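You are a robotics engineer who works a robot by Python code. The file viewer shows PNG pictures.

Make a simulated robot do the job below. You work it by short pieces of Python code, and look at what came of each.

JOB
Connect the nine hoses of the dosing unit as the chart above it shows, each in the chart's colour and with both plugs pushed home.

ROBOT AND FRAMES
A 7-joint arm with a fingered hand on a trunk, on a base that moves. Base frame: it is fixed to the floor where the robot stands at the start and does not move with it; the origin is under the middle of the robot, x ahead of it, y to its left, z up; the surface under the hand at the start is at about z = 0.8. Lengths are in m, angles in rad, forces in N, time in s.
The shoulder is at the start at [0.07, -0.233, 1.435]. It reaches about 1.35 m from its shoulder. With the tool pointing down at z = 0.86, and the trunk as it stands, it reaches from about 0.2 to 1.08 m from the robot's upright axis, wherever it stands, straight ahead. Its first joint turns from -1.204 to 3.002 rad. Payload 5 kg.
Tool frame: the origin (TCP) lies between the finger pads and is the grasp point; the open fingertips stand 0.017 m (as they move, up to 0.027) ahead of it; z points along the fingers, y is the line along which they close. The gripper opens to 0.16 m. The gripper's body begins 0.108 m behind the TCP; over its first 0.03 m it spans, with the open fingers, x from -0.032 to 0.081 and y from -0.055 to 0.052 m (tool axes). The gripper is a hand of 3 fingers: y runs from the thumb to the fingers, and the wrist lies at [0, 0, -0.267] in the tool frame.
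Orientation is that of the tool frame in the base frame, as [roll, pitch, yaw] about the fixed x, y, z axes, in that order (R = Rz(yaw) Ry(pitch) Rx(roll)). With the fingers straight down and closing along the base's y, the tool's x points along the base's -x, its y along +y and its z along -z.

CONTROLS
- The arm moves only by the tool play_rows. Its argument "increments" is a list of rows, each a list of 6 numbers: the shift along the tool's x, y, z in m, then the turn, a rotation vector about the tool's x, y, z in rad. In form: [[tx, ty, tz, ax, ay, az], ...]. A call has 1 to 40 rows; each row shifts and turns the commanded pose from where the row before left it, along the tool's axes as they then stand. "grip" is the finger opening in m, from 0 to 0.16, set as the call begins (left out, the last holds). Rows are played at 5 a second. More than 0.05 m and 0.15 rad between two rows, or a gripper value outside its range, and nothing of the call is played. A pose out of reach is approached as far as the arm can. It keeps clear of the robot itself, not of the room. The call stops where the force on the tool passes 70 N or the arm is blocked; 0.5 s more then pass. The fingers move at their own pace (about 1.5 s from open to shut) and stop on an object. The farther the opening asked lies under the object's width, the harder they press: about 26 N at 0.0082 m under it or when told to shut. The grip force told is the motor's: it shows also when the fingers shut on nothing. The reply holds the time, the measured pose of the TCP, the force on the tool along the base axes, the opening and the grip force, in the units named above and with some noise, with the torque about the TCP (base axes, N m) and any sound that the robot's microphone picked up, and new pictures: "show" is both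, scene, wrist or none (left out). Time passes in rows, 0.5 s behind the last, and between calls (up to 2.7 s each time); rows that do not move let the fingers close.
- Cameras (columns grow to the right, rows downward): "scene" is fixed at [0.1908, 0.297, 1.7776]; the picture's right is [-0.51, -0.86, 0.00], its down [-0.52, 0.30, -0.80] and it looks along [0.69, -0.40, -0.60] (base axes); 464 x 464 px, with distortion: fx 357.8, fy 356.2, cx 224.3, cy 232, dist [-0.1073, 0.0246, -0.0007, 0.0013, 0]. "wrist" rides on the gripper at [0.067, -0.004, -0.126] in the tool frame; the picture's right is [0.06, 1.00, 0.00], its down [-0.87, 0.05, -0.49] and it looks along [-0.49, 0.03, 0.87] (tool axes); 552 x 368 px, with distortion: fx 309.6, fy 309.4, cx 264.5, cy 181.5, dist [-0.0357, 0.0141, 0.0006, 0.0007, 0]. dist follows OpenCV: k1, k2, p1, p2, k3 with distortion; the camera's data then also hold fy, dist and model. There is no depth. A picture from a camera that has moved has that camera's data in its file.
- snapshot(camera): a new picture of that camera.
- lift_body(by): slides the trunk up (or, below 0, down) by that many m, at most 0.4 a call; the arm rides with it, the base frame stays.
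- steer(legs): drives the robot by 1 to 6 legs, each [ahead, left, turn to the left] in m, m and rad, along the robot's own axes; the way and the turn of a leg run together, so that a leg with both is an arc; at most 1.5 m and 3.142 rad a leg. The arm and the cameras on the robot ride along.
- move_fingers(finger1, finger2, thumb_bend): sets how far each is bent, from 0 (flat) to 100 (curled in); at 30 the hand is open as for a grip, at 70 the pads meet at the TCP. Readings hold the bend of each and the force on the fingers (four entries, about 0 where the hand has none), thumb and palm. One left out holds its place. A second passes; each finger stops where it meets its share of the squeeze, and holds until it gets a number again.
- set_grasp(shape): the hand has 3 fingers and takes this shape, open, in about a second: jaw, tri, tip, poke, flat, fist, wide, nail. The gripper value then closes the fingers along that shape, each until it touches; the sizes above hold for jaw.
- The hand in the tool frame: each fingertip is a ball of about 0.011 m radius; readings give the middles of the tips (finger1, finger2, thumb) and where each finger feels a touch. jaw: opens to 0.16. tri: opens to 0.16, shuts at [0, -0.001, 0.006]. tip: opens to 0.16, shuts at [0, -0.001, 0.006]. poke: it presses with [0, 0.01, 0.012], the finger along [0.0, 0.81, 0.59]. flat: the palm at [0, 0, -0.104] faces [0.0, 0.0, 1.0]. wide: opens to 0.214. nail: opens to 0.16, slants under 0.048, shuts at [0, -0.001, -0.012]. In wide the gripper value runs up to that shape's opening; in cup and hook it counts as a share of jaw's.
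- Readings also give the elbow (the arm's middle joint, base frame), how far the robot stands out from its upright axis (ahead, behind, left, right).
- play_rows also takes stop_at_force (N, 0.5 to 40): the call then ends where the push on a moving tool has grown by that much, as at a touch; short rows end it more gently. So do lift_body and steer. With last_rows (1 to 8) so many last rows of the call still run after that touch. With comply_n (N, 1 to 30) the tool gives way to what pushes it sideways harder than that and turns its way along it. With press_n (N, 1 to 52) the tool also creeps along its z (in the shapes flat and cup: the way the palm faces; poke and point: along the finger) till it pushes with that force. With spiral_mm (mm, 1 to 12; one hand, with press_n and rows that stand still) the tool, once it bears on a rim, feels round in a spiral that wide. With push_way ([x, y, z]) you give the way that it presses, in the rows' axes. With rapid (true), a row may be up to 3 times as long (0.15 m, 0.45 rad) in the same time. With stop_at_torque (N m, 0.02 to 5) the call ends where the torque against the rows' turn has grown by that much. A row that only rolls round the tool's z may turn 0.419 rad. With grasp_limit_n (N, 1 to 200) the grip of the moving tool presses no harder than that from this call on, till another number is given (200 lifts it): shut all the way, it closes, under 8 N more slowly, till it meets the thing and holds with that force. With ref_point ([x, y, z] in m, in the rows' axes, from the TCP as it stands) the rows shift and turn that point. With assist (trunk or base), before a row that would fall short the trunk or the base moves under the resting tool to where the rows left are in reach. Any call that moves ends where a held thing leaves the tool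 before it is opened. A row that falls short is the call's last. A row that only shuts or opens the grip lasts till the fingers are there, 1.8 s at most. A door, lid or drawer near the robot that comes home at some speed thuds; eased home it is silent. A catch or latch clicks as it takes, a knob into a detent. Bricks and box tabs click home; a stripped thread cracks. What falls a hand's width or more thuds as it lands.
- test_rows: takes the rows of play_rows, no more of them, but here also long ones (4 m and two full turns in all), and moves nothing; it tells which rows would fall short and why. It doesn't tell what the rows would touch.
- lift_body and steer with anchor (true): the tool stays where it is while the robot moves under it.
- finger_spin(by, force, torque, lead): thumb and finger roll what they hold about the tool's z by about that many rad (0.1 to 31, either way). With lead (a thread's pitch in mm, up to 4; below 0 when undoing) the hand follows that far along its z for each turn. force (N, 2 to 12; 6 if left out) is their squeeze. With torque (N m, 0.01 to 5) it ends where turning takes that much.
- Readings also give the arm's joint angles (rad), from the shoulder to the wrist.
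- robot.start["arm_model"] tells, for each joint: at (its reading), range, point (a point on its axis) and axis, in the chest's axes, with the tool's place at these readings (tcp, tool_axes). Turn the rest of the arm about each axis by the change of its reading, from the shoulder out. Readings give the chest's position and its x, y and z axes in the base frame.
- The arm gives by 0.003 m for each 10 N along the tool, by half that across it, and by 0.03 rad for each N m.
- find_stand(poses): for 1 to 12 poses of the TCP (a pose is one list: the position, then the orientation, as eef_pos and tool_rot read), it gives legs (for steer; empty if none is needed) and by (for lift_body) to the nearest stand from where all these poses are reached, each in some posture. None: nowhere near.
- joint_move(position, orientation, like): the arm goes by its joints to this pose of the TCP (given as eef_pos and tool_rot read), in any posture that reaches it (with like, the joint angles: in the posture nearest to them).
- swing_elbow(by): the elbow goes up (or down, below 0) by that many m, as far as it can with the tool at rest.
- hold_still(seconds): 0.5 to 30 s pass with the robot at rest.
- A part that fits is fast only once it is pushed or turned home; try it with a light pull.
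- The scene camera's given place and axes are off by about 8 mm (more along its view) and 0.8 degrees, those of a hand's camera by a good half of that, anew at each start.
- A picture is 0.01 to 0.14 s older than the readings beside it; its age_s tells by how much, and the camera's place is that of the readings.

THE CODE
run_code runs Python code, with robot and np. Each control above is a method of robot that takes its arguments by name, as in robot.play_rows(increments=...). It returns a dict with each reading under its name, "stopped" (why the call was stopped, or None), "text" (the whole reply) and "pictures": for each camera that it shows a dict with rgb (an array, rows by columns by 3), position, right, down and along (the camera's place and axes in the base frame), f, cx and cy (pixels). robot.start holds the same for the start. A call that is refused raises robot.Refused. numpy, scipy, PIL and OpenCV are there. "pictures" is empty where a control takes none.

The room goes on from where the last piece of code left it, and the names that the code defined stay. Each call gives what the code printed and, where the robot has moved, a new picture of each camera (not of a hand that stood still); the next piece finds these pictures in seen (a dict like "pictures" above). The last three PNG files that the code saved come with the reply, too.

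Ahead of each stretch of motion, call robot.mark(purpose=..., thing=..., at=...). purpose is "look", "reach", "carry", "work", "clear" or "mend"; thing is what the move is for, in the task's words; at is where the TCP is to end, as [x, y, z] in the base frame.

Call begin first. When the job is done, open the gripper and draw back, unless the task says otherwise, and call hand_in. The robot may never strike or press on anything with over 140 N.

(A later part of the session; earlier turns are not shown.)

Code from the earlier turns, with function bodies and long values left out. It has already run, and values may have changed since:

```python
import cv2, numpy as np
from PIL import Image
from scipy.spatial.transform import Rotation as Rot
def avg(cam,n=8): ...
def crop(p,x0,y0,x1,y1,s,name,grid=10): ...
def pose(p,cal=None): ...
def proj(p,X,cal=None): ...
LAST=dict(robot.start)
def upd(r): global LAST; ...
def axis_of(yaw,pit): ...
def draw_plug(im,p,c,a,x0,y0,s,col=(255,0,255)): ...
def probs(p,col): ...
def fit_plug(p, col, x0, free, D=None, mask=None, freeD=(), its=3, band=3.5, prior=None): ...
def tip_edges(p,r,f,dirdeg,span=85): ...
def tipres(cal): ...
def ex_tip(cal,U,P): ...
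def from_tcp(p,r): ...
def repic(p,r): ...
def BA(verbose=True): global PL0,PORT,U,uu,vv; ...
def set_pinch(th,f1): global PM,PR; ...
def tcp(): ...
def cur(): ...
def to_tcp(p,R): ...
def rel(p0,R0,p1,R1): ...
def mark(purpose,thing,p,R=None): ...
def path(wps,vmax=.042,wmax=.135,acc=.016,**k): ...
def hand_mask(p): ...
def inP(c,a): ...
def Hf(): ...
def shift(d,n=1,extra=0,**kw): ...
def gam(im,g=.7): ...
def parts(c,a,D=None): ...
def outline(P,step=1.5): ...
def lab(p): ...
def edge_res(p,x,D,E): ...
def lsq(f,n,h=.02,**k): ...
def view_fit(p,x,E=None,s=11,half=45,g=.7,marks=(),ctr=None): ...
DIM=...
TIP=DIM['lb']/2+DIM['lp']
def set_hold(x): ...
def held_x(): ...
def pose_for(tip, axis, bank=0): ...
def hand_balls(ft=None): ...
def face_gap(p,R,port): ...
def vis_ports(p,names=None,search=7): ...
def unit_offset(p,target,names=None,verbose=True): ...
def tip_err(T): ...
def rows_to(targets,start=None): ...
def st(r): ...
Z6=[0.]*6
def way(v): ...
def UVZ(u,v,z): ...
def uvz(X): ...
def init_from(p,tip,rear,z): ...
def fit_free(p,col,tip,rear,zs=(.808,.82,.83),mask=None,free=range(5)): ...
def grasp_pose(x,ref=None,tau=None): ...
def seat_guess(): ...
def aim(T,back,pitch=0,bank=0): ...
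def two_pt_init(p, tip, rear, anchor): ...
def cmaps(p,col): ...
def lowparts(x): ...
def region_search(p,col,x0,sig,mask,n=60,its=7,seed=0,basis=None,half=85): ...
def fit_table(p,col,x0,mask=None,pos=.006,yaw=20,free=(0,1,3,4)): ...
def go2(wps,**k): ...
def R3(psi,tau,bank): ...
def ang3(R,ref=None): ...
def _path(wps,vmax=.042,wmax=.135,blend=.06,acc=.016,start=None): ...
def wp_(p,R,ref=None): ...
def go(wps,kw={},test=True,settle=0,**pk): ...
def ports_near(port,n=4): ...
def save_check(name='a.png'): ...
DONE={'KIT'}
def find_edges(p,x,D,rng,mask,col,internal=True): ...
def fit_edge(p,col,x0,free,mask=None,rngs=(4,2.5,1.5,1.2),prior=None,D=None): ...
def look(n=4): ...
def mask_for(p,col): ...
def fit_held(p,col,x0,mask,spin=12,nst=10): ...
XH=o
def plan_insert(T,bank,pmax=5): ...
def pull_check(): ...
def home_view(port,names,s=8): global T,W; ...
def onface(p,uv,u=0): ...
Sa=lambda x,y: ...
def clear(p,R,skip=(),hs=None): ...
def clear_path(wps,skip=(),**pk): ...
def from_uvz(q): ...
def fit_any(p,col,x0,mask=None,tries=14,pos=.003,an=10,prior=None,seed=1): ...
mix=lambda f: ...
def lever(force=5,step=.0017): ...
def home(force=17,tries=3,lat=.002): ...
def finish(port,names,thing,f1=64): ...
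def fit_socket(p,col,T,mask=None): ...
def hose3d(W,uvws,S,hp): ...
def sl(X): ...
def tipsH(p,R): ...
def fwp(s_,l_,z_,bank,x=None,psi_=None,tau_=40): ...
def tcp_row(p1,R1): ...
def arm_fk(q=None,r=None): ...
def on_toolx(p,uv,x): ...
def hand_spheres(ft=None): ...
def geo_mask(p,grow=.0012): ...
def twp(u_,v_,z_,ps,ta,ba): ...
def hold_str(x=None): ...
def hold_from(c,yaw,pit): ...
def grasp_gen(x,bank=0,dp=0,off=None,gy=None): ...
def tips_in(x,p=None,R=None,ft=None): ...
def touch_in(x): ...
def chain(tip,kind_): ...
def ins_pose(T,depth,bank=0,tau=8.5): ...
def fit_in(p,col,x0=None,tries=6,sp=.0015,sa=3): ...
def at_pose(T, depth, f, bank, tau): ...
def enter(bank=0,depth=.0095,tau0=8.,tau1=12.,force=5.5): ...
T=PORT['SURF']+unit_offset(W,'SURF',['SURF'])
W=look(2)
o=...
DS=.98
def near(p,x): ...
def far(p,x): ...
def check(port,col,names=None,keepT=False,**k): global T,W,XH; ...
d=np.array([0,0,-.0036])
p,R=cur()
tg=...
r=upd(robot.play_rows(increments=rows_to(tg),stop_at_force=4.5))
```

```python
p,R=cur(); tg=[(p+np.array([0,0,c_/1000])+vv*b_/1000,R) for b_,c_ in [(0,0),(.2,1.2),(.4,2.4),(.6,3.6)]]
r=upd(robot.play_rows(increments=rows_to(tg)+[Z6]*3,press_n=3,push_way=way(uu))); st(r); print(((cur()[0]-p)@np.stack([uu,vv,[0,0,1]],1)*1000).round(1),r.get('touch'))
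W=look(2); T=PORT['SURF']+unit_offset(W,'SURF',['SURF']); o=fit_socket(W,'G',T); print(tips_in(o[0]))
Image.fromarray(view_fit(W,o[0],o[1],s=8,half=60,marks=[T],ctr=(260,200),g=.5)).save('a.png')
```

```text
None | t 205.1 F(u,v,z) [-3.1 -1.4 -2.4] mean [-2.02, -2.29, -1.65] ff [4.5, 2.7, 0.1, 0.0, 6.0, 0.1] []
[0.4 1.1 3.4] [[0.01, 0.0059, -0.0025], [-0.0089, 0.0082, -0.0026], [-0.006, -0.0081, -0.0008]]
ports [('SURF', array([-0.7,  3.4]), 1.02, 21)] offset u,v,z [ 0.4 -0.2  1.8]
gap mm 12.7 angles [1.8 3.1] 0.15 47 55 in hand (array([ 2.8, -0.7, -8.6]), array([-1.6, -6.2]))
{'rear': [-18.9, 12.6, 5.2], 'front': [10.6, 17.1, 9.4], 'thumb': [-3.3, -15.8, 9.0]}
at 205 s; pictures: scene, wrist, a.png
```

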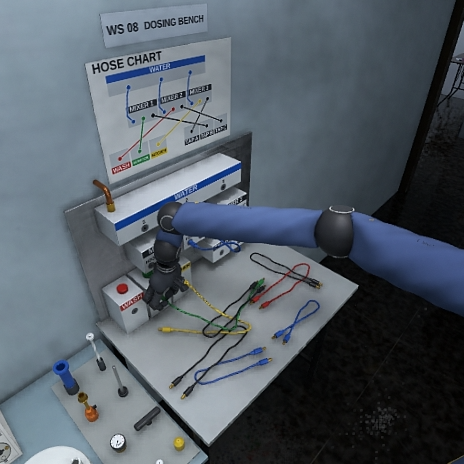

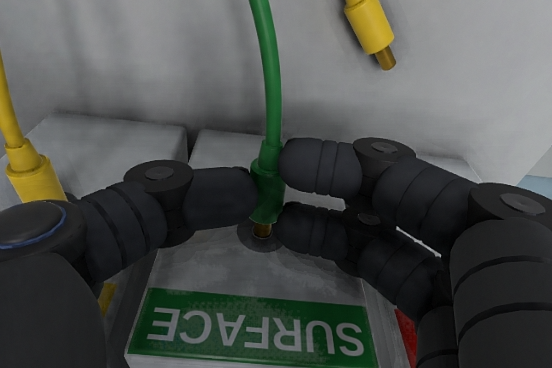

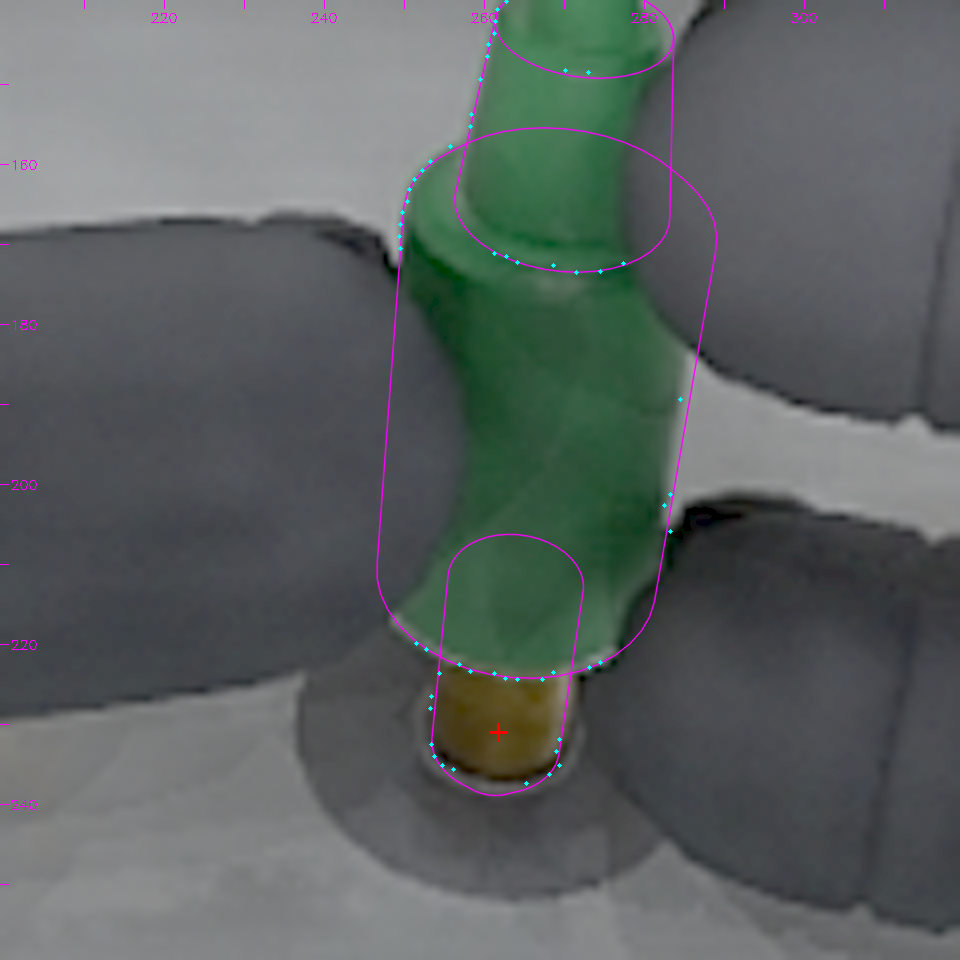

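```python
p,R=cur(); tg=[(p+np.array([0,0,c_/1000])+vv*b_/1000,R) for b_,c_ in [(-.7,-.3),(-1.3,-.3)]]
r=upd(robot.play_rows(increments=rows_to(tg)+[Z6]*5,press_n=4.5,push_way=way(uu))); st(r); print(((cur()[0]-p)@np.stack([uu,vv,[0,0,1]],1)*1000).round(1),r.get('touch'))
W=look(2); T=PORT['SURF']+unit_offset(W,'SURF',['SURF']); o=fit_socket(W,'G',T); print(tips_in(o[0]))
Image.fromarray(view_fit(W,o[0],o[1],s=8,half=60,marks=[T],ctr=(260,200),g=.5)).save('a.png')
```

```text
None | t 206.7 F(u,v,z) [-1.3  0.4 -1. ] mean [-3.7, -1.07, -0.99] ff [4.7, 3.6, 0.1, 0.1, 5.6, 0.0] []
[ 0.4 -0.5  0.4] [[0.0096, 0.0056, -0.0022], [-0.0098, 0.0085, -0.0009], [-0.0019, -0.0078, -0.0022]]
ports [('SURF', array([-0.8,  3.3]), 1.02, 19)] offset u,v,z [ 0.4 -0.3  1.7]
gap mm 13.6 angles [ 2.4 -1.7] 0.17 35 42 in hand (array([ 1.9, -0.6, -6.7]), array([ -1. , -10.9]))
{'rear': [-17.9, 12.7, 1.9], 'front': [11.2, 16.9, 8.6], 'thumb': [-2.9, -15.9, 7.0]}
at 207 s; pictures: scene, wrist, a.png
```

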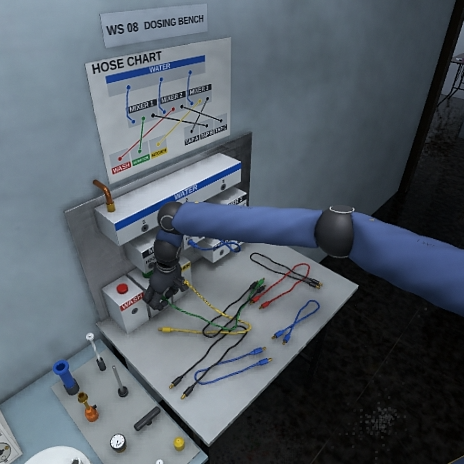

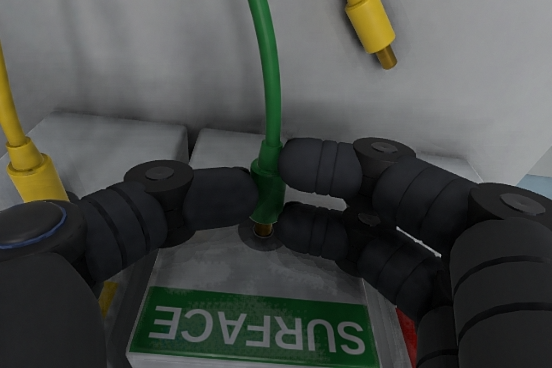

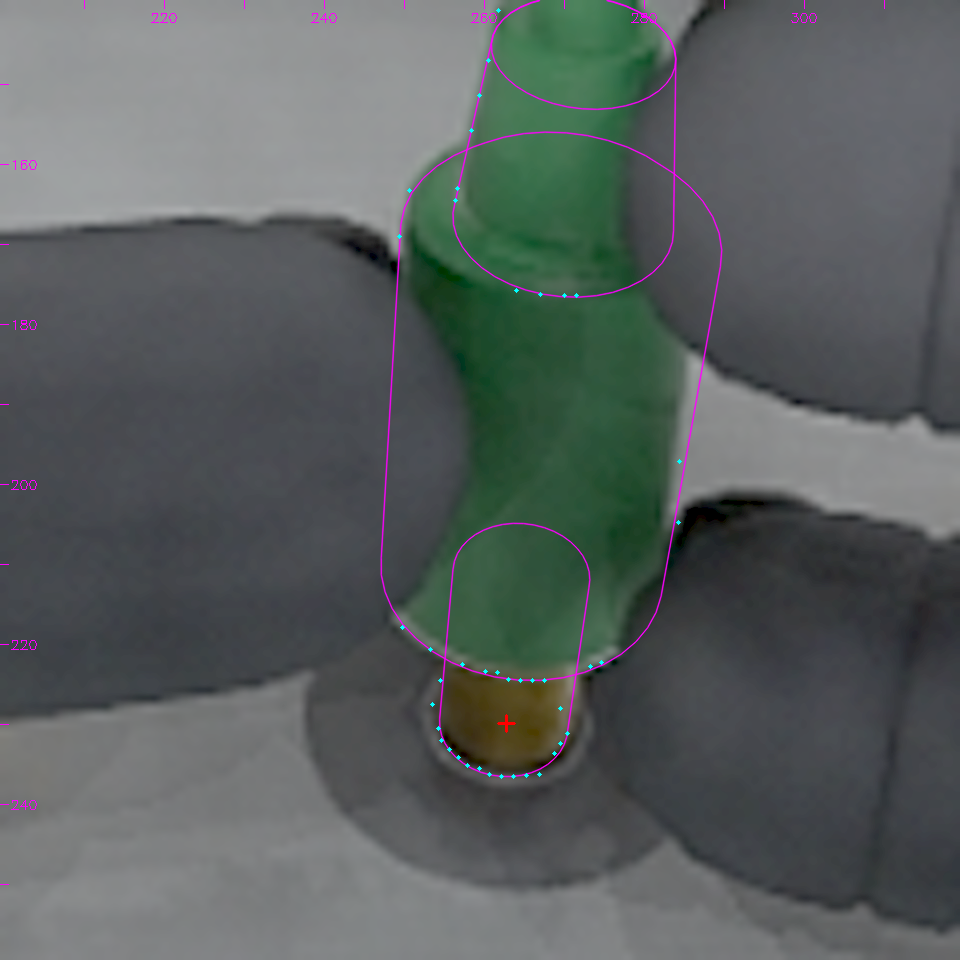

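```python
p,R=cur()
r=upd(robot.play_rows(increments=[Z6]*5,press_n=10,push_way=way(uu))); st(r); print(((cur()[0]-p)@np.stack([uu,vv,[0,0,1]],1)*1000).round(1),r.get('touch'),r['fingertips'])
W=look(2); T=PORT['SURF']+unit_offset(W,'SURF',['SURF']); o=fit_socket(W,'G',T); print(tips_in(o[0]))
Image.fromarray(view_fit(W,o[0],o[1],s=8,half=60,marks=[T],ctr=(260,200),g=.5)).save('a.png')
```

```text
None | t 207.9 F(u,v,z) [-8.9  0.  -0.7] mean [-6.98, -2.23, -0.73] ff [9.1, 3.7, 0.0, 0.1, 5.6, 0.0] []
[ 1.3 -0.2 -1.2] [[0.0085, 0.0068, -0.0024], [-0.0095, 0.0081, -0.0002], [-0.0046, -0.0078, -0.0025]] [[0.0151, 0.0124, -0.012], [-0.0148, 0.016, -0.0115], [0.0007, -0.0156, -0.0123]]
ports [('SURF', array([-1.5,  1.9]), 1.007, 19)] offset u,v,z [ 0.6 -0.6  0.7]
gap mm 13.5 angles [ 2.4 -2.5] 0.23 39 46 in hand (array([ 1. , -0.5, -6. ]), array([ -1. , -11.9]))
{'rear': [-16.9, 12.6, 1.1], 'front': [12.1, 16.8, 8.2], 'thumb': [-2.5, -15.1, 5.5]}
at 208 s; pictures: scene, wrist, a.png
```

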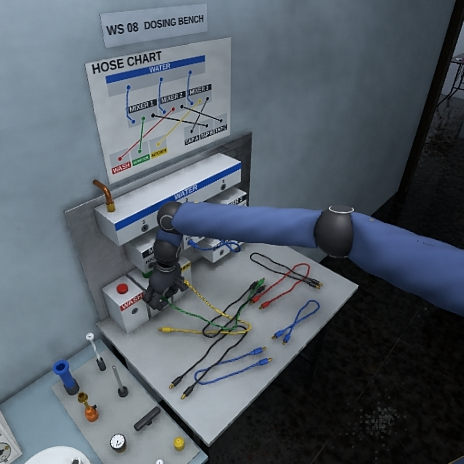

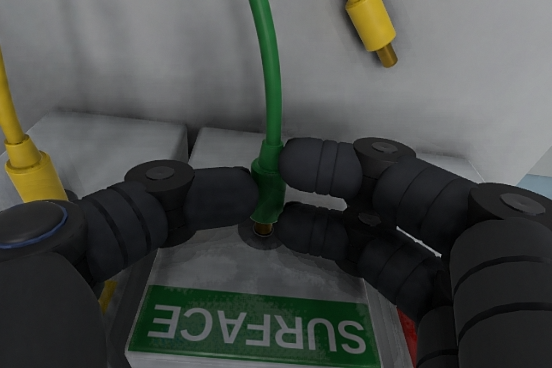

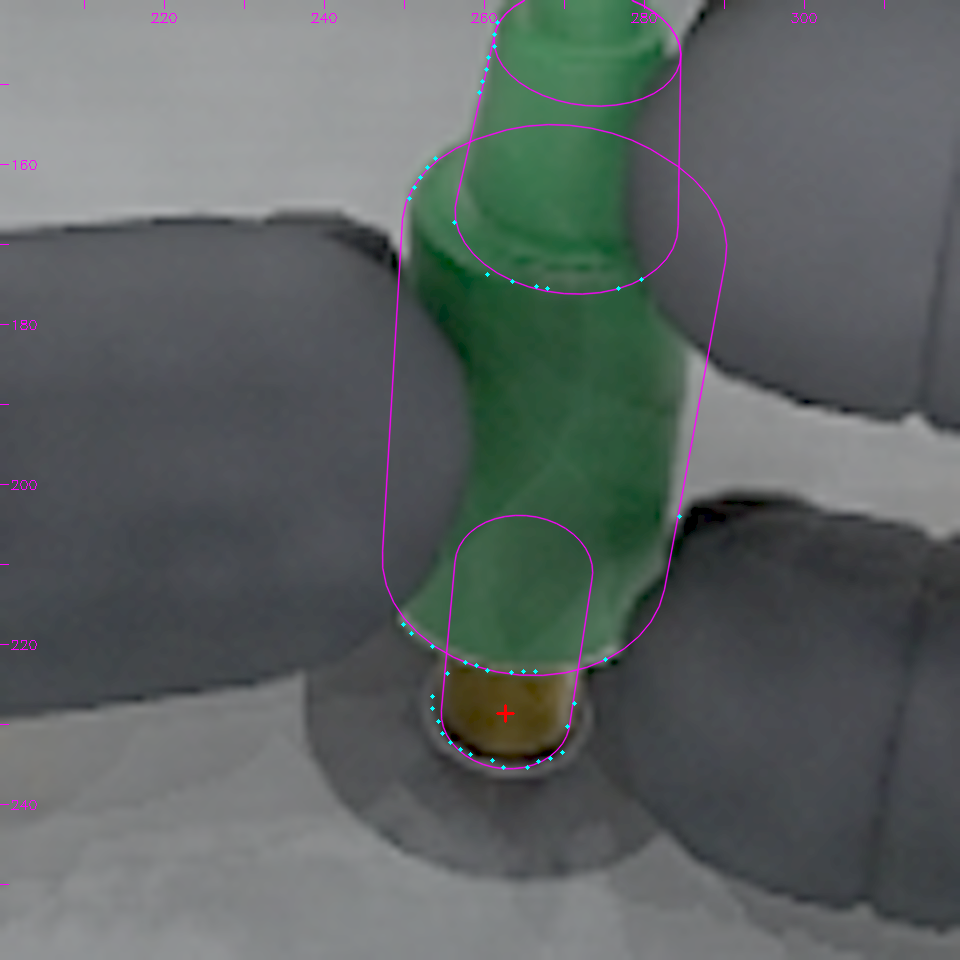

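```python
def sock_mask(p,col,T):
    m=mask_for(p,col).astype(np.uint8); th=np.linspace(0,2*np.pi,24); O=proj(p,T+.0075*(np.outer(np.cos(th),vv)+np.outer(np.sin(th),[0,0,1.])))
    c=proj(p,T)[0]; O=O[O[:,1]>c[1]-2]; cv2.fillConvexPoly(m,cv2.convexHull(O.astype(np.int32)),0); return m>0
W=look(4); ims=[]
for x0 in(far(W,held_x()),):
    for sd in(1,2):
        o=fit_any(W,'G',x0,mask=sock_mask(W,'G',T),tries=14,pos=.0015,an=4,seed=sd); x=near(W,o[0]); a=axis_of(*x[3:]); e=x[:3]+a*TIP-T; print('tip',(np.array([e@uu,e@vv,e[2]])*1000).round(1)); ims.append(view_fit(W,o[0],o[1],s=7,half=60,marks=[T],ctr=(260,190),g=.5))
Image.fromarray(np.hstack(ims)).save('a.png')
pt,Rt=tcp(); print([uvz(pt+Rt@np.array(t)) for t in LAST['touch']],uvz(T),[uvz(pt+Rt@np.array(t)) for t in LAST['fingertips']],LAST['moment'])
J,_=arm_fk(); print([uvz(x) for x in J[3:]],ang3(cur()[1]))
```

```text
plug uvz [-0.0208  0.1986  0.8808] yaw,pitch [17.3 12.9] fit 0.16 52 57 in hand (array([  5.5,  -0.4, -12.9]), array([-2. ,  3.5]))
tip [ 5.1 -0.2  3.6]
plug uvz [-0.0215  0.1985  0.8814] yaw,pitch [17.2 12.2] fit 0.17 46 51 in hand (array([  4.8,  -0.4, -12.1]), array([-2.1,  2.7]))
tip [ 4.5 -0.3  3.8]
[array([-0.0348,  0.2049,  0.8808]), array([-0.0168,  0.2073,  0.8825]), array([-0.0212,  0.1912,  0.884 ])] [0.0004 0.1994 0.8857] [array([-0.0436,  0.2101,  0.8887]), array([-0.0146,  0.2156,  0.8945]), array([-0.028 ,  0.1831,  0.8925])] [0.03, 0.0, 0.05]
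[array([-0.4704, -0.0102,  1.2877]), array([-0.0901,  0.1741,  1.2352]), array([-0.0856,  0.2042,  1.146 ]), array([-0.0737,  0.2038,  1.0923]), array([-0.028 ,  0.202 ,  0.8856])] (np.float64(19.138860646304618), np.float64(12.377539697024092), np.float64(-0.9285954834533072))
at 208 s; pictures: a.png
```

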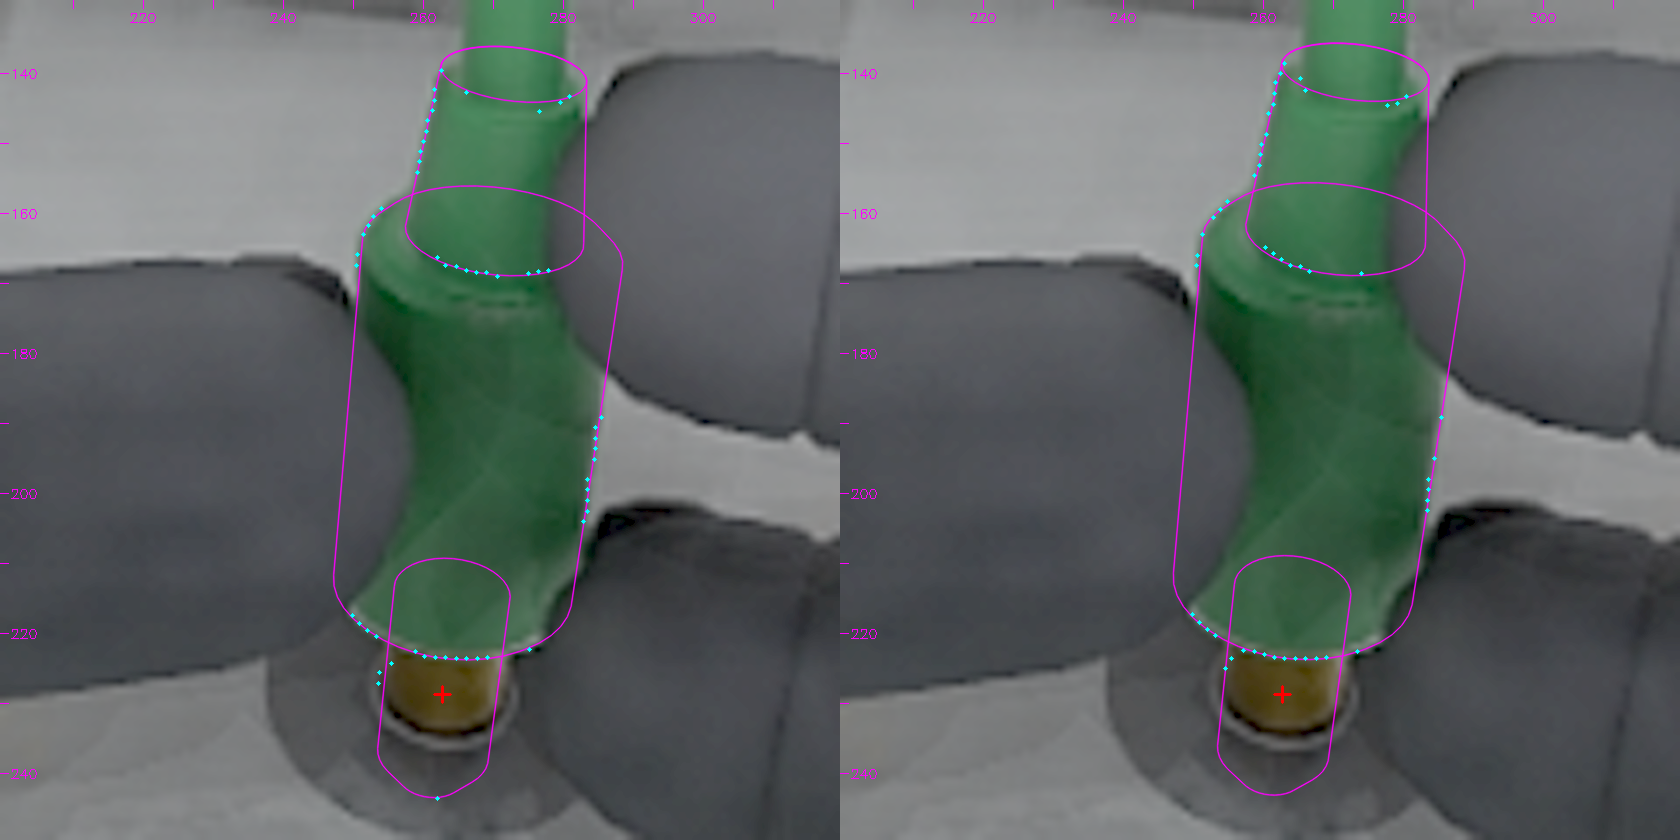

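```python
p,R=cur(); tg=[(p+np.array([0,0,c_/1000])+vv*b_/1000,R) for b_,c_ in [(-.3,1.3),(-.6,2.6),(-.8,3.9)]]
r=upd(robot.play_rows(increments=rows_to(tg)+[Z6]*3,press_n=9,push_way=way(uu))); st(r); print(((cur()[0]-p)@np.stack([uu,vv,[0,0,1]],1)*1000).round(1),r['fingertips'])
def touches():
    pt,Rt=tcp(); return [None if t is None else ((uvz(pt+Rt@np.array(t))-uvz(T))*1000).round(1).tolist() for t in LAST.get('touch',[])]
print(touches())
W=look(2); Image.fromarray(view_fit(W,np.r_[T-uu*DIM['lb']/2,U[2],0],s=8,half=60,marks=[T],ctr=(260,200),g=.5)).save('a.png')
```

```text
None | t 209.2 F(u,v,z) [-7.   1.  -0.2] mean [-3.48, -1.28, -0.97] ff [7.7, 3.6, 0.0, 0.0, 4.8, 0.0] []
[ 2.8 -0.9  4.3] [[0.0151, 0.0124, -0.012], [-0.0149, 0.0157, -0.0119], [0.0007, -0.0156, -0.0123]]
[[-32.1, 4.3, -1.1], [-15.6, 6.3, 1.6], [-21.9, -8.2, 0.7]]
at 209 s; pictures: scene, wrist, a.png
```

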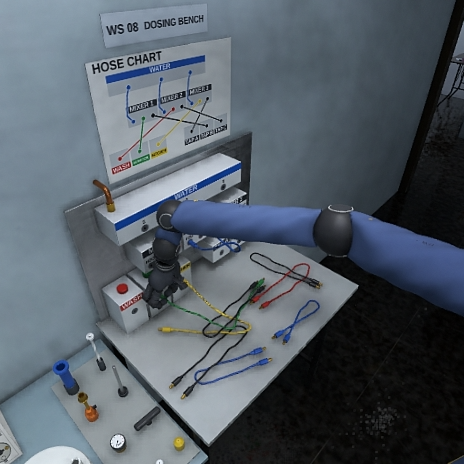

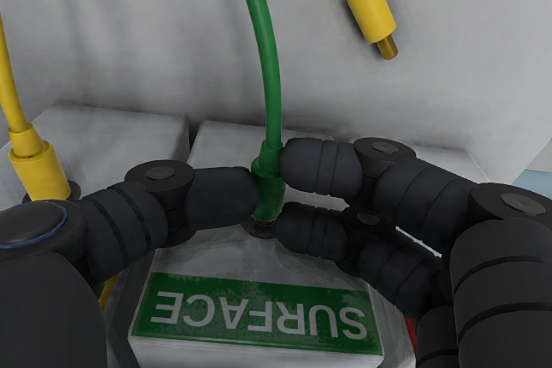

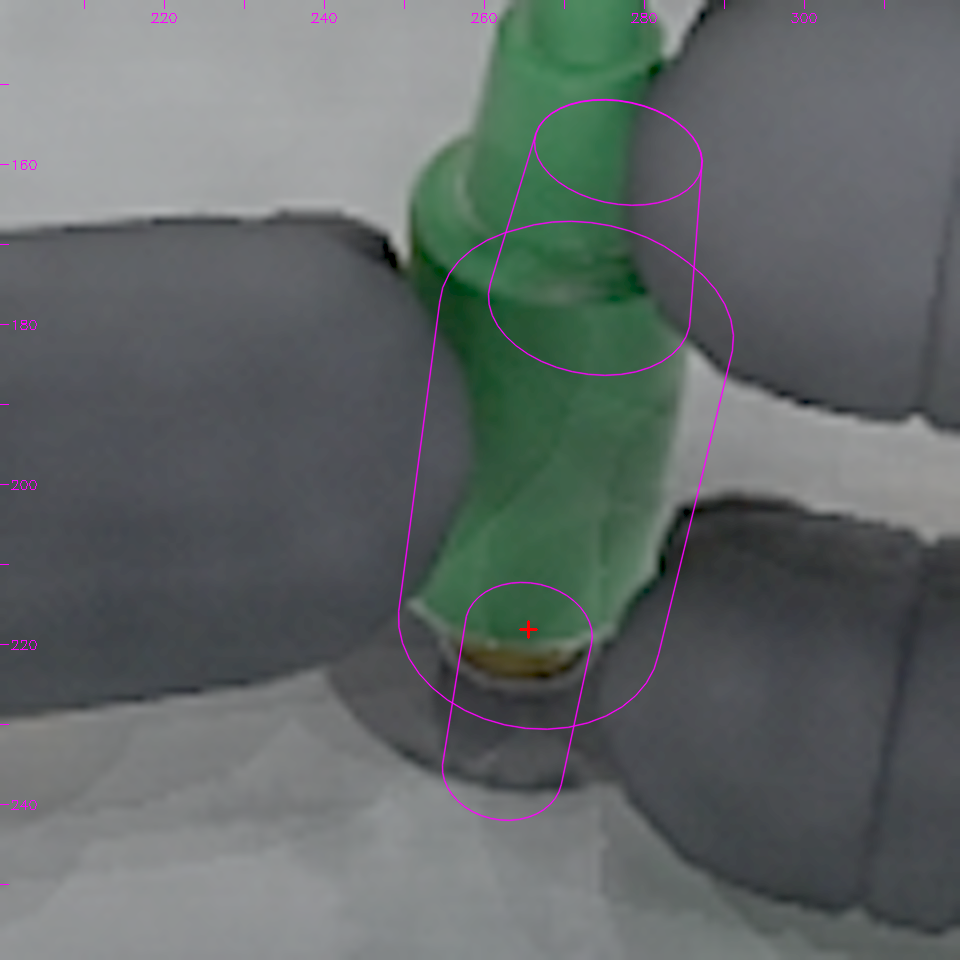

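```python
xs=np.r_[T-uu*(.0057+DIM['lb']/2),U[2],0]; G,Rg=grasp_gen(xs,0,9.4,[.012,0,-.0005],-3.5); p,R=cur(); print(((G-p)@np.stack([uu,vv,[0,0,1]],1)*1000).round(1),ang3(Rg),tips_in(xs,G,Rg))
r=upd(robot.play_rows(increments=rows_to([(p-uu*.001,R),(p+(G-p)*.6,Rg),(G,Rg)]),grip=.022)); st(r)
W=look(2); T=PORT['SURF']+unit_offset(W,'SURF',['SURF']); o=fit_socket(W,'G',T,mask=sock_mask(W,'G',T)); print(tips_in(o[0]))
Image.fromarray(view_fit(W,o[0],o[1],s=8,half=60,marks=[T],ctr=(260,230),g=.5)).save('a.png')
```

```text
[ -5.    1.6 -10.7] (np.float64(19.228058820499342), np.float64(12.400000000000002), np.float64(0.0)) {'rear': [-27.4, 11.5, -3.2], 'front': [1.7, 16.6, 3.1], 'thumb': [-11.7, -15.6, 0.2]}
None | t 210.3 F(u,v,z) [-0.3 -0.6  0.2] mean None ff [0.0, 0.0, 0.0, 0.0, 0.0, 0.0] []
ports [('SURF', array([0.6, 0.5]), 1.013, 31)] offset u,v,z [-0.2  0.3  0.4]
gap mm 5.3 angles [2.2 5.8] 0.19 50 61 in hand (array([10.6, -0.7, -4.3]), array([-1.2, -3.5]))
{'rear': [-25.7, 21.6, 1.5], 'front': [3.5, 22.6, 3.7], 'thumb': [-10.8, -20.9, 4.3]}
at 210 s; pictures: scene, wrist, a.png
```

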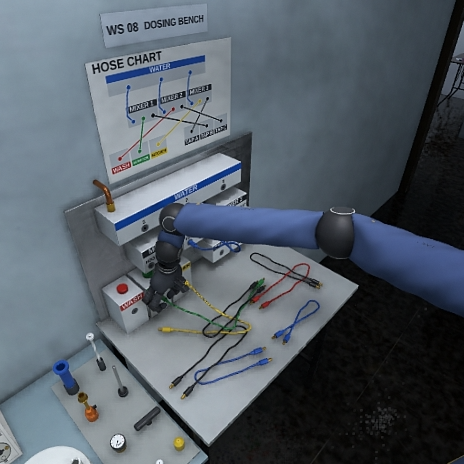

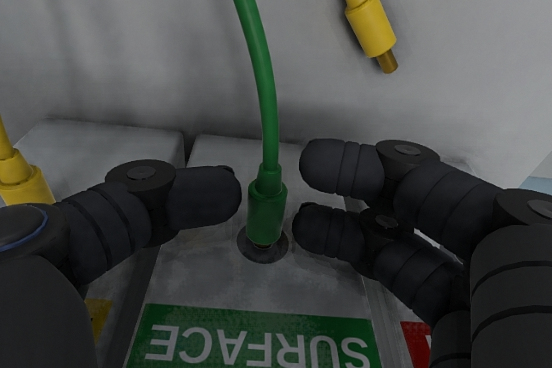

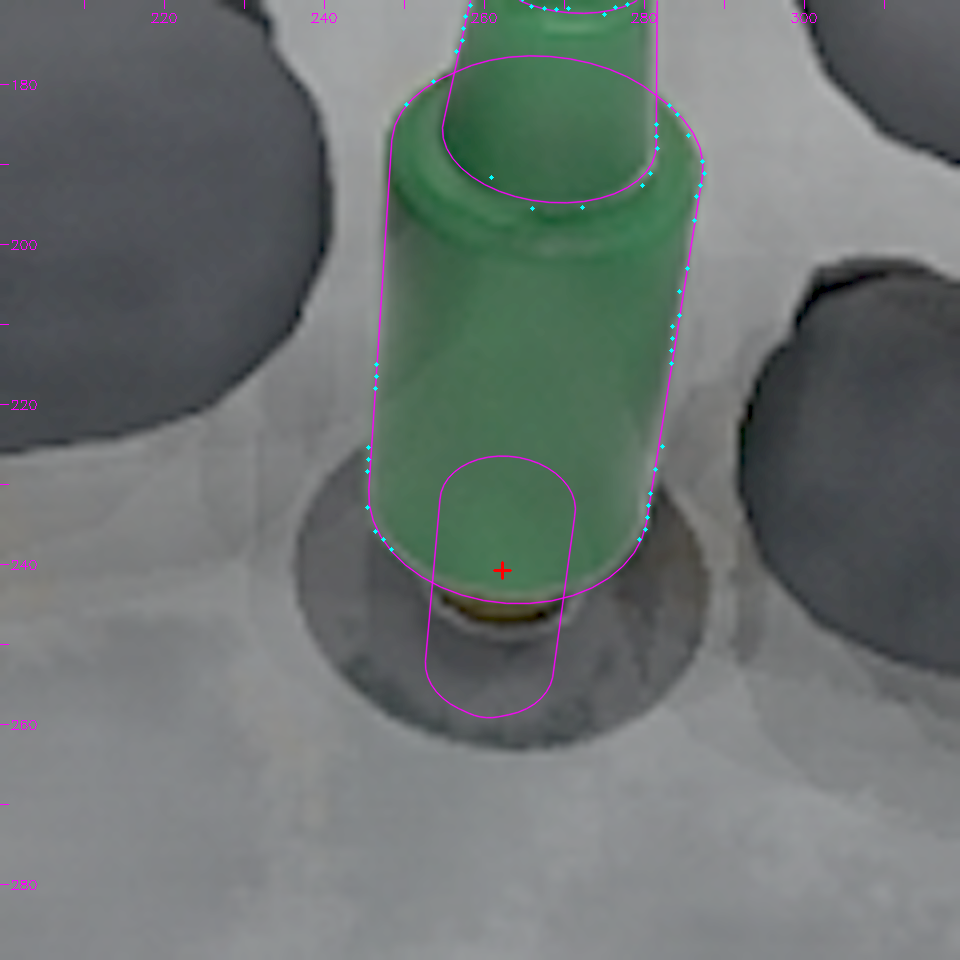

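```python
r=shift(-uu*.0008+np.array([0,0,-.0022]))
r=upd(robot.play_rows(increments=[Z6]*1,grip=.002,grasp_limit_n=200)); st(r); print(touches(),r['fingertips'],r['finger_force'])
p,R=cur(); r=upd(robot.play_rows(increments=rows_to([(p+[0,0,.001],R),(p+[0,0,.002],R)])+[Z6]*5,press_n=17,push_way=way(uu))); st(r); print(((cur()[0]-p)@np.stack([uu,vv,[0,0,1]],1)*1000).round(1),touches(),r['fingertips'])
Image.fromarray(home_view('SURF',['SURF'],9)).save('a.png')
```

```text
moved [-0.4  0.4 -1.8] None t 211.0 F [-0.2, 0.6, 0.2] None ff [0.0, 0.0, 0.1, 0.0, 0.0, 0.0] 
None | t 212.1 F(u,v,z) [0.  0.5 0.8] mean [-0.23, 0.43, 0.32] ff [0.9, 0.3, 0.1, 0.1, 1.0, 0.1] []
[[-43.8, 2.9, -5.2], None, [-29.3, -8.8, -1.4]] [[0.0146, 0.0122, -0.0121], [-0.0156, 0.0161, -0.0123], [-0.0006, -0.0203, -0.0133]] 18.8
None | t 213.6 F(u,v,z) [-15.    1.1  -0.6] mean [-13.65, -3.46, -1.08] ff [11.1, 11.9, 0.0, 0.1, 23.7, 0.0] []
[ 3.9 -1.6  0.8] [[-40.0, 1.6, -1.1], [-12.5, 7.1, 0.0], [-26.3, -10.2, 1.4]] [[0.0147, 0.0115, -0.0128], [-0.0145, 0.0146, -0.0119], [0.0, -0.0173, -0.0143]]
ports [('SURF', array([-3.1, -0.3]), 1.011, 22)] offset u,v,z [-0.2 -1.4  0.1]
at 214 s; pictures: scene, wrist, a.png
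```

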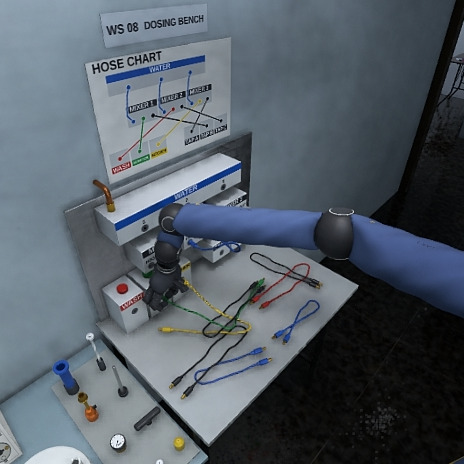

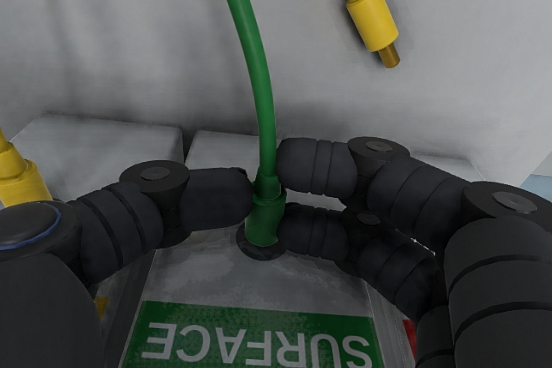

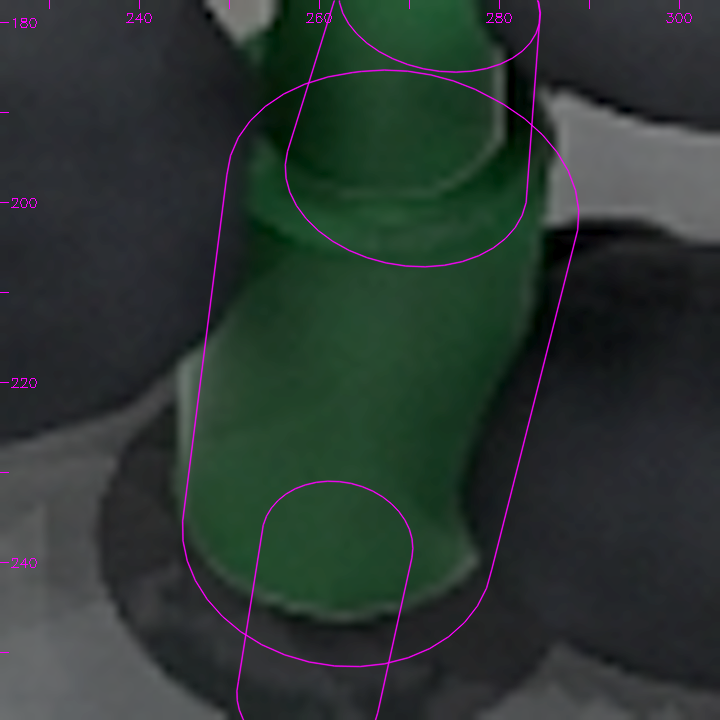

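```python
def turn_about(X,w,n=2,d=np.zeros(3)):
    p,R=cur(); out=[]
    for i in range(1,n+1):
        Q=Rot.from_rotvec(np.array(w)*i/n).as_matrix(); out.append((X+Q@(p-X)+np.array(d)*i/n,Q@R))
    return out
p,R=cur(); r=upd(robot.play_rows(increments=rows_to(turn_about(T-uu*.016,[0,0,np.radians(-3.5)]))+[Z6]*4,press_n=19,push_way=way(uu))); st(r); print(((cur()[0]-p)@np.stack([uu,vv,[0,0,1]],1)*1000).round(1),touches(),r['fingertips'],r['moment'])
Image.fromarray(home_view('SURF',['SURF'],9)).save('a.png')
```

```text
None | t 215.0 F(u,v,z) [-17.5   2.2  -0.5] mean [-13.73, -2.06, -0.68] ff [10.0, 21.9, 0.1, 0.0, 22.9, 0.1] [('heard', 'snap')]
[5.1 2.6 0.9] [[-35.2, 5.3, -0.5], [-2.7, 12.0, 1.8], [-21.7, -5.6, 0.8]] [[0.0147, 0.0115, -0.0128], [-0.0152, 0.0154, -0.0117], [0.0, -0.0173, -0.0143]] [0.08, -0.21, 0.3]
ports [] offset u,v,z [0. 0. 0.]
at 215 s; pictures: scene, wrist, a.png
```

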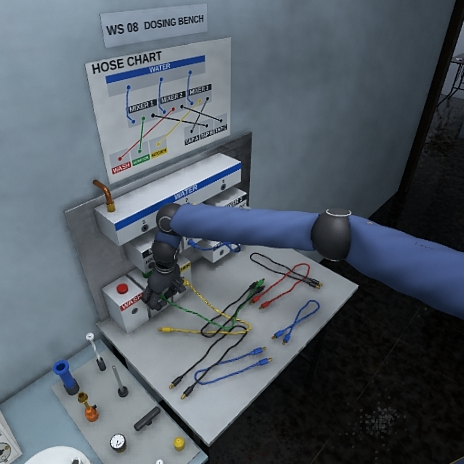

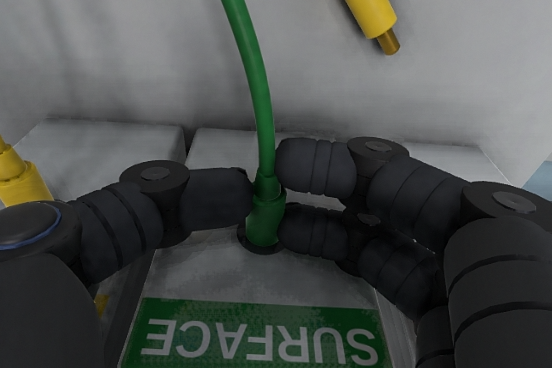

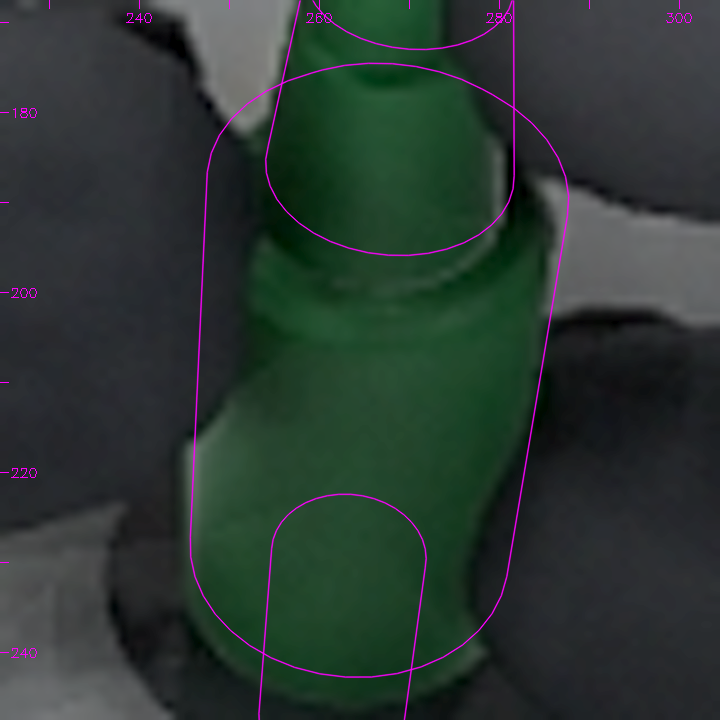

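```python
r=pull_check(); DONE.add('SURF')
p,R=cur(); ps0,ta0,ba0=ang3(R); tgt=UVZ(-.075,.215,.93); mark('clear','green hose plug',tgt,R)
r=upd(robot.play_rows(increments=rows_to([(p,R),(p-uu*.004+[0,0,.006],R)])+path([(p-uu*.012+[0,0,.025],ps0,ta0,0),(tgt,ps0,10,0)],start=(p-uu*.004+[0,0,.006],R))[0],grip=.028)); st(r)
W=look(3); T=PORT['SURF']+unit_offset(W,'SURF',['SURF','WASH']); o=fit_socket(W,'G',T,mask=sock_mask(W,'G',T))
Image.fromarray(view_fit(W,o[0],o[1],s=9,half=45,marks=[T],g=.5)).save('a.png')
S=avg('scene',6); crop(S,140,230,350,410,5,'s.png',10)
```

```text
None | t 216.4 F(u,v,z) [ 5.1  1.3 -2.2] mean [1.54, 1.76, -1.03] ff [9.0, 11.9, 0.0, 0.0, 21.2, 0.0] []
  pull moved -2.3
None | t 219.4 F(u,v,z) [ 0.7 -1.1  0.3] mean None ff [0.2, 0.1, 0.1, 0.0, 0.1, 0.0] []
ports [('SURF', array([-0.6,  1.6]), 1.009, 38)] offset u,v,z [ 0.3 -0.3  1.1]
gap mm 1.2 angles [ 0.7 -0.5] 0.1 45 45 in hand (array([ 56.2, -14.7, -51.8]), array([ 0.9, -8. ]))
at 219 s; pictures: scene, wrist, a.png, s.png
```

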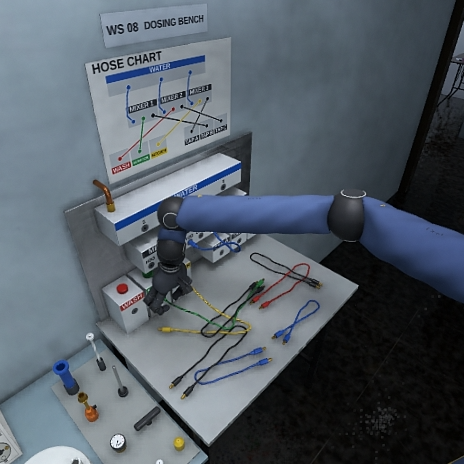

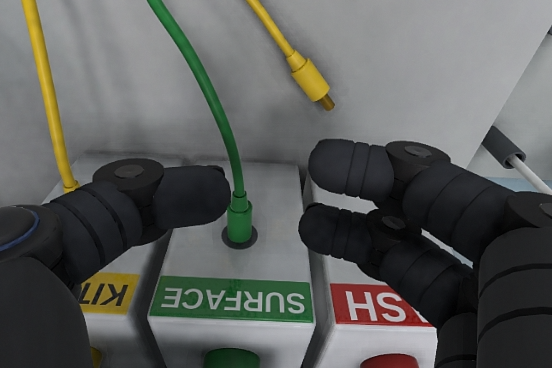

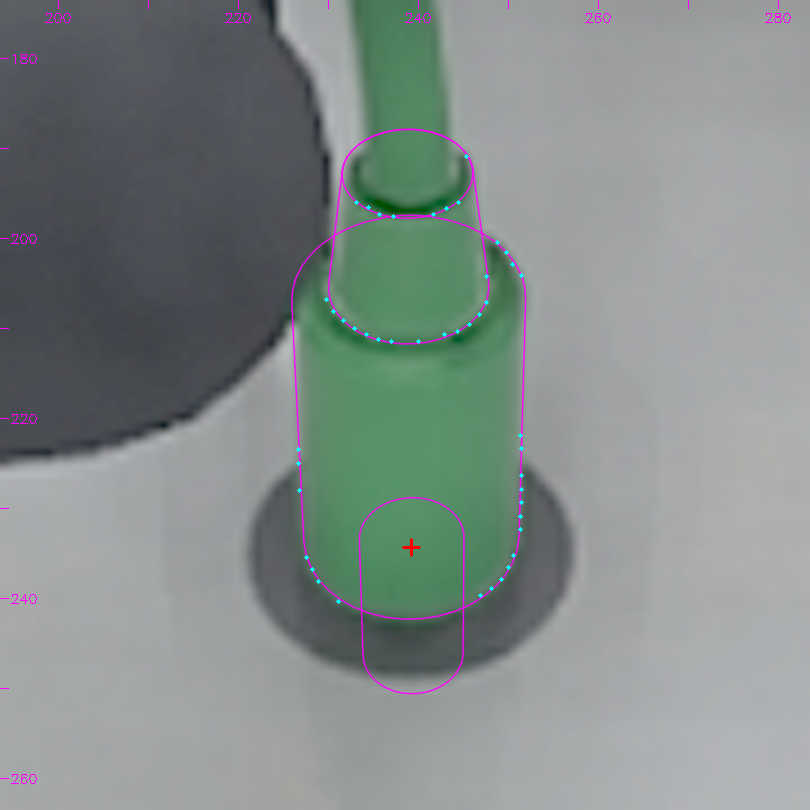

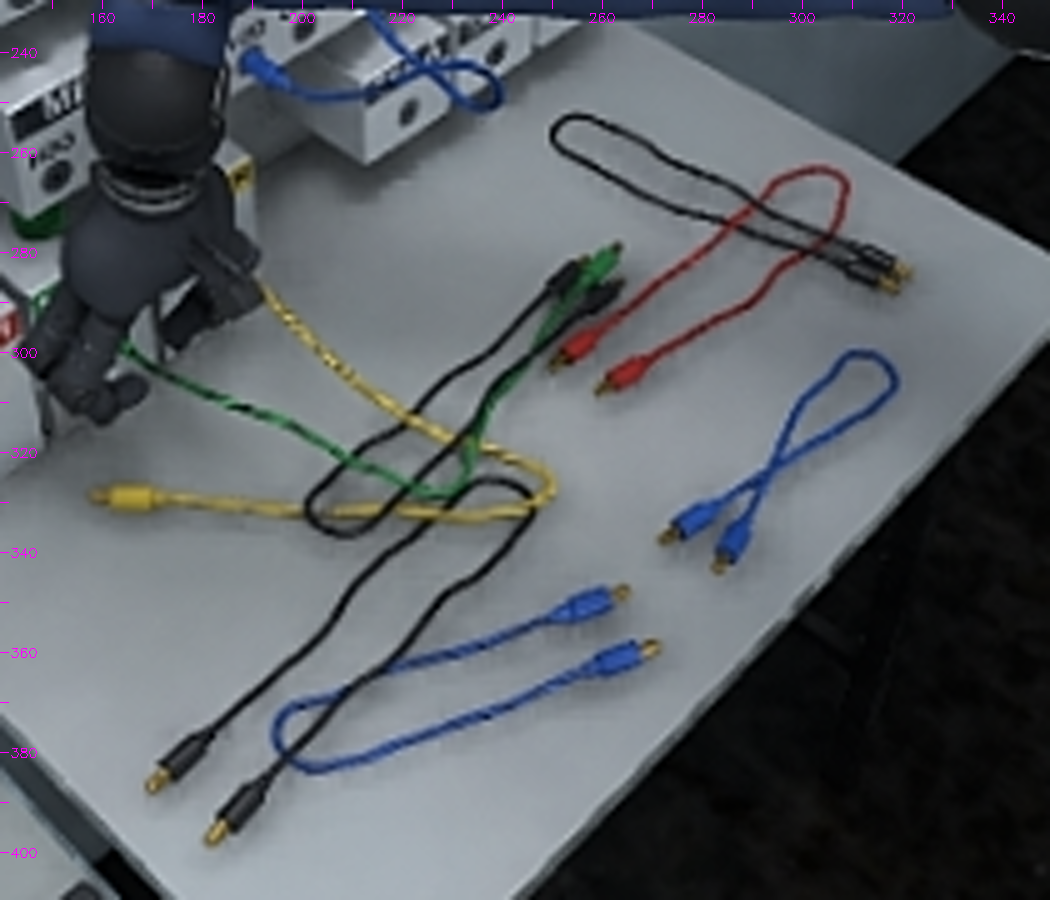

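```python
S=avg('scene',12); crop(S,235,245,330,320,11,'s.png',10)
def topview(p,u0=-.45,u1=.02,v0=-.42,v1=.40,res=.0007,z=.806):
    vs=np.arange(v1,v0,-res); us=np.arange(u1,u0,-res); V_,U_=np.meshgrid(vs,us); X=UVZ(0,0,z)+U_.reshape(-1,1)*uu+V_.reshape(-1,1)*vv
    q=proj(p,X).reshape(len(us),len(vs),2).astype(np.float32); im=cv2.remap(p['rgb'],q[...,0],q[...,1],cv2.INTER_CUBIC); im=np.ascontiguousarray(im)
    for v_ in np.arange(np.ceil(v0/.05)*.05,v1,.05): x=int((v1-v_)/res); cv2.line(im,(x,0),(x,10),(255,0,255),1); cv2.putText(im,'%.2f'%v_,(x-18,24),0,.42,(255,0,255),1)
    for u_ in np.arange(np.ceil(u0/.05)*.05,u1,.05): y=int((u1-u_)/res); cv2.line(im,(0,y),(10,y),(255,0,255),1); cv2.putText(im,'%.2f'%u_,(12,y+4),0,.42,(255,0,255),1)
    return im
Image.fromarray(topview(S,res=.0006)).save('t.png')
```

```text
at 219 s; pictures: s.png, t.png
```

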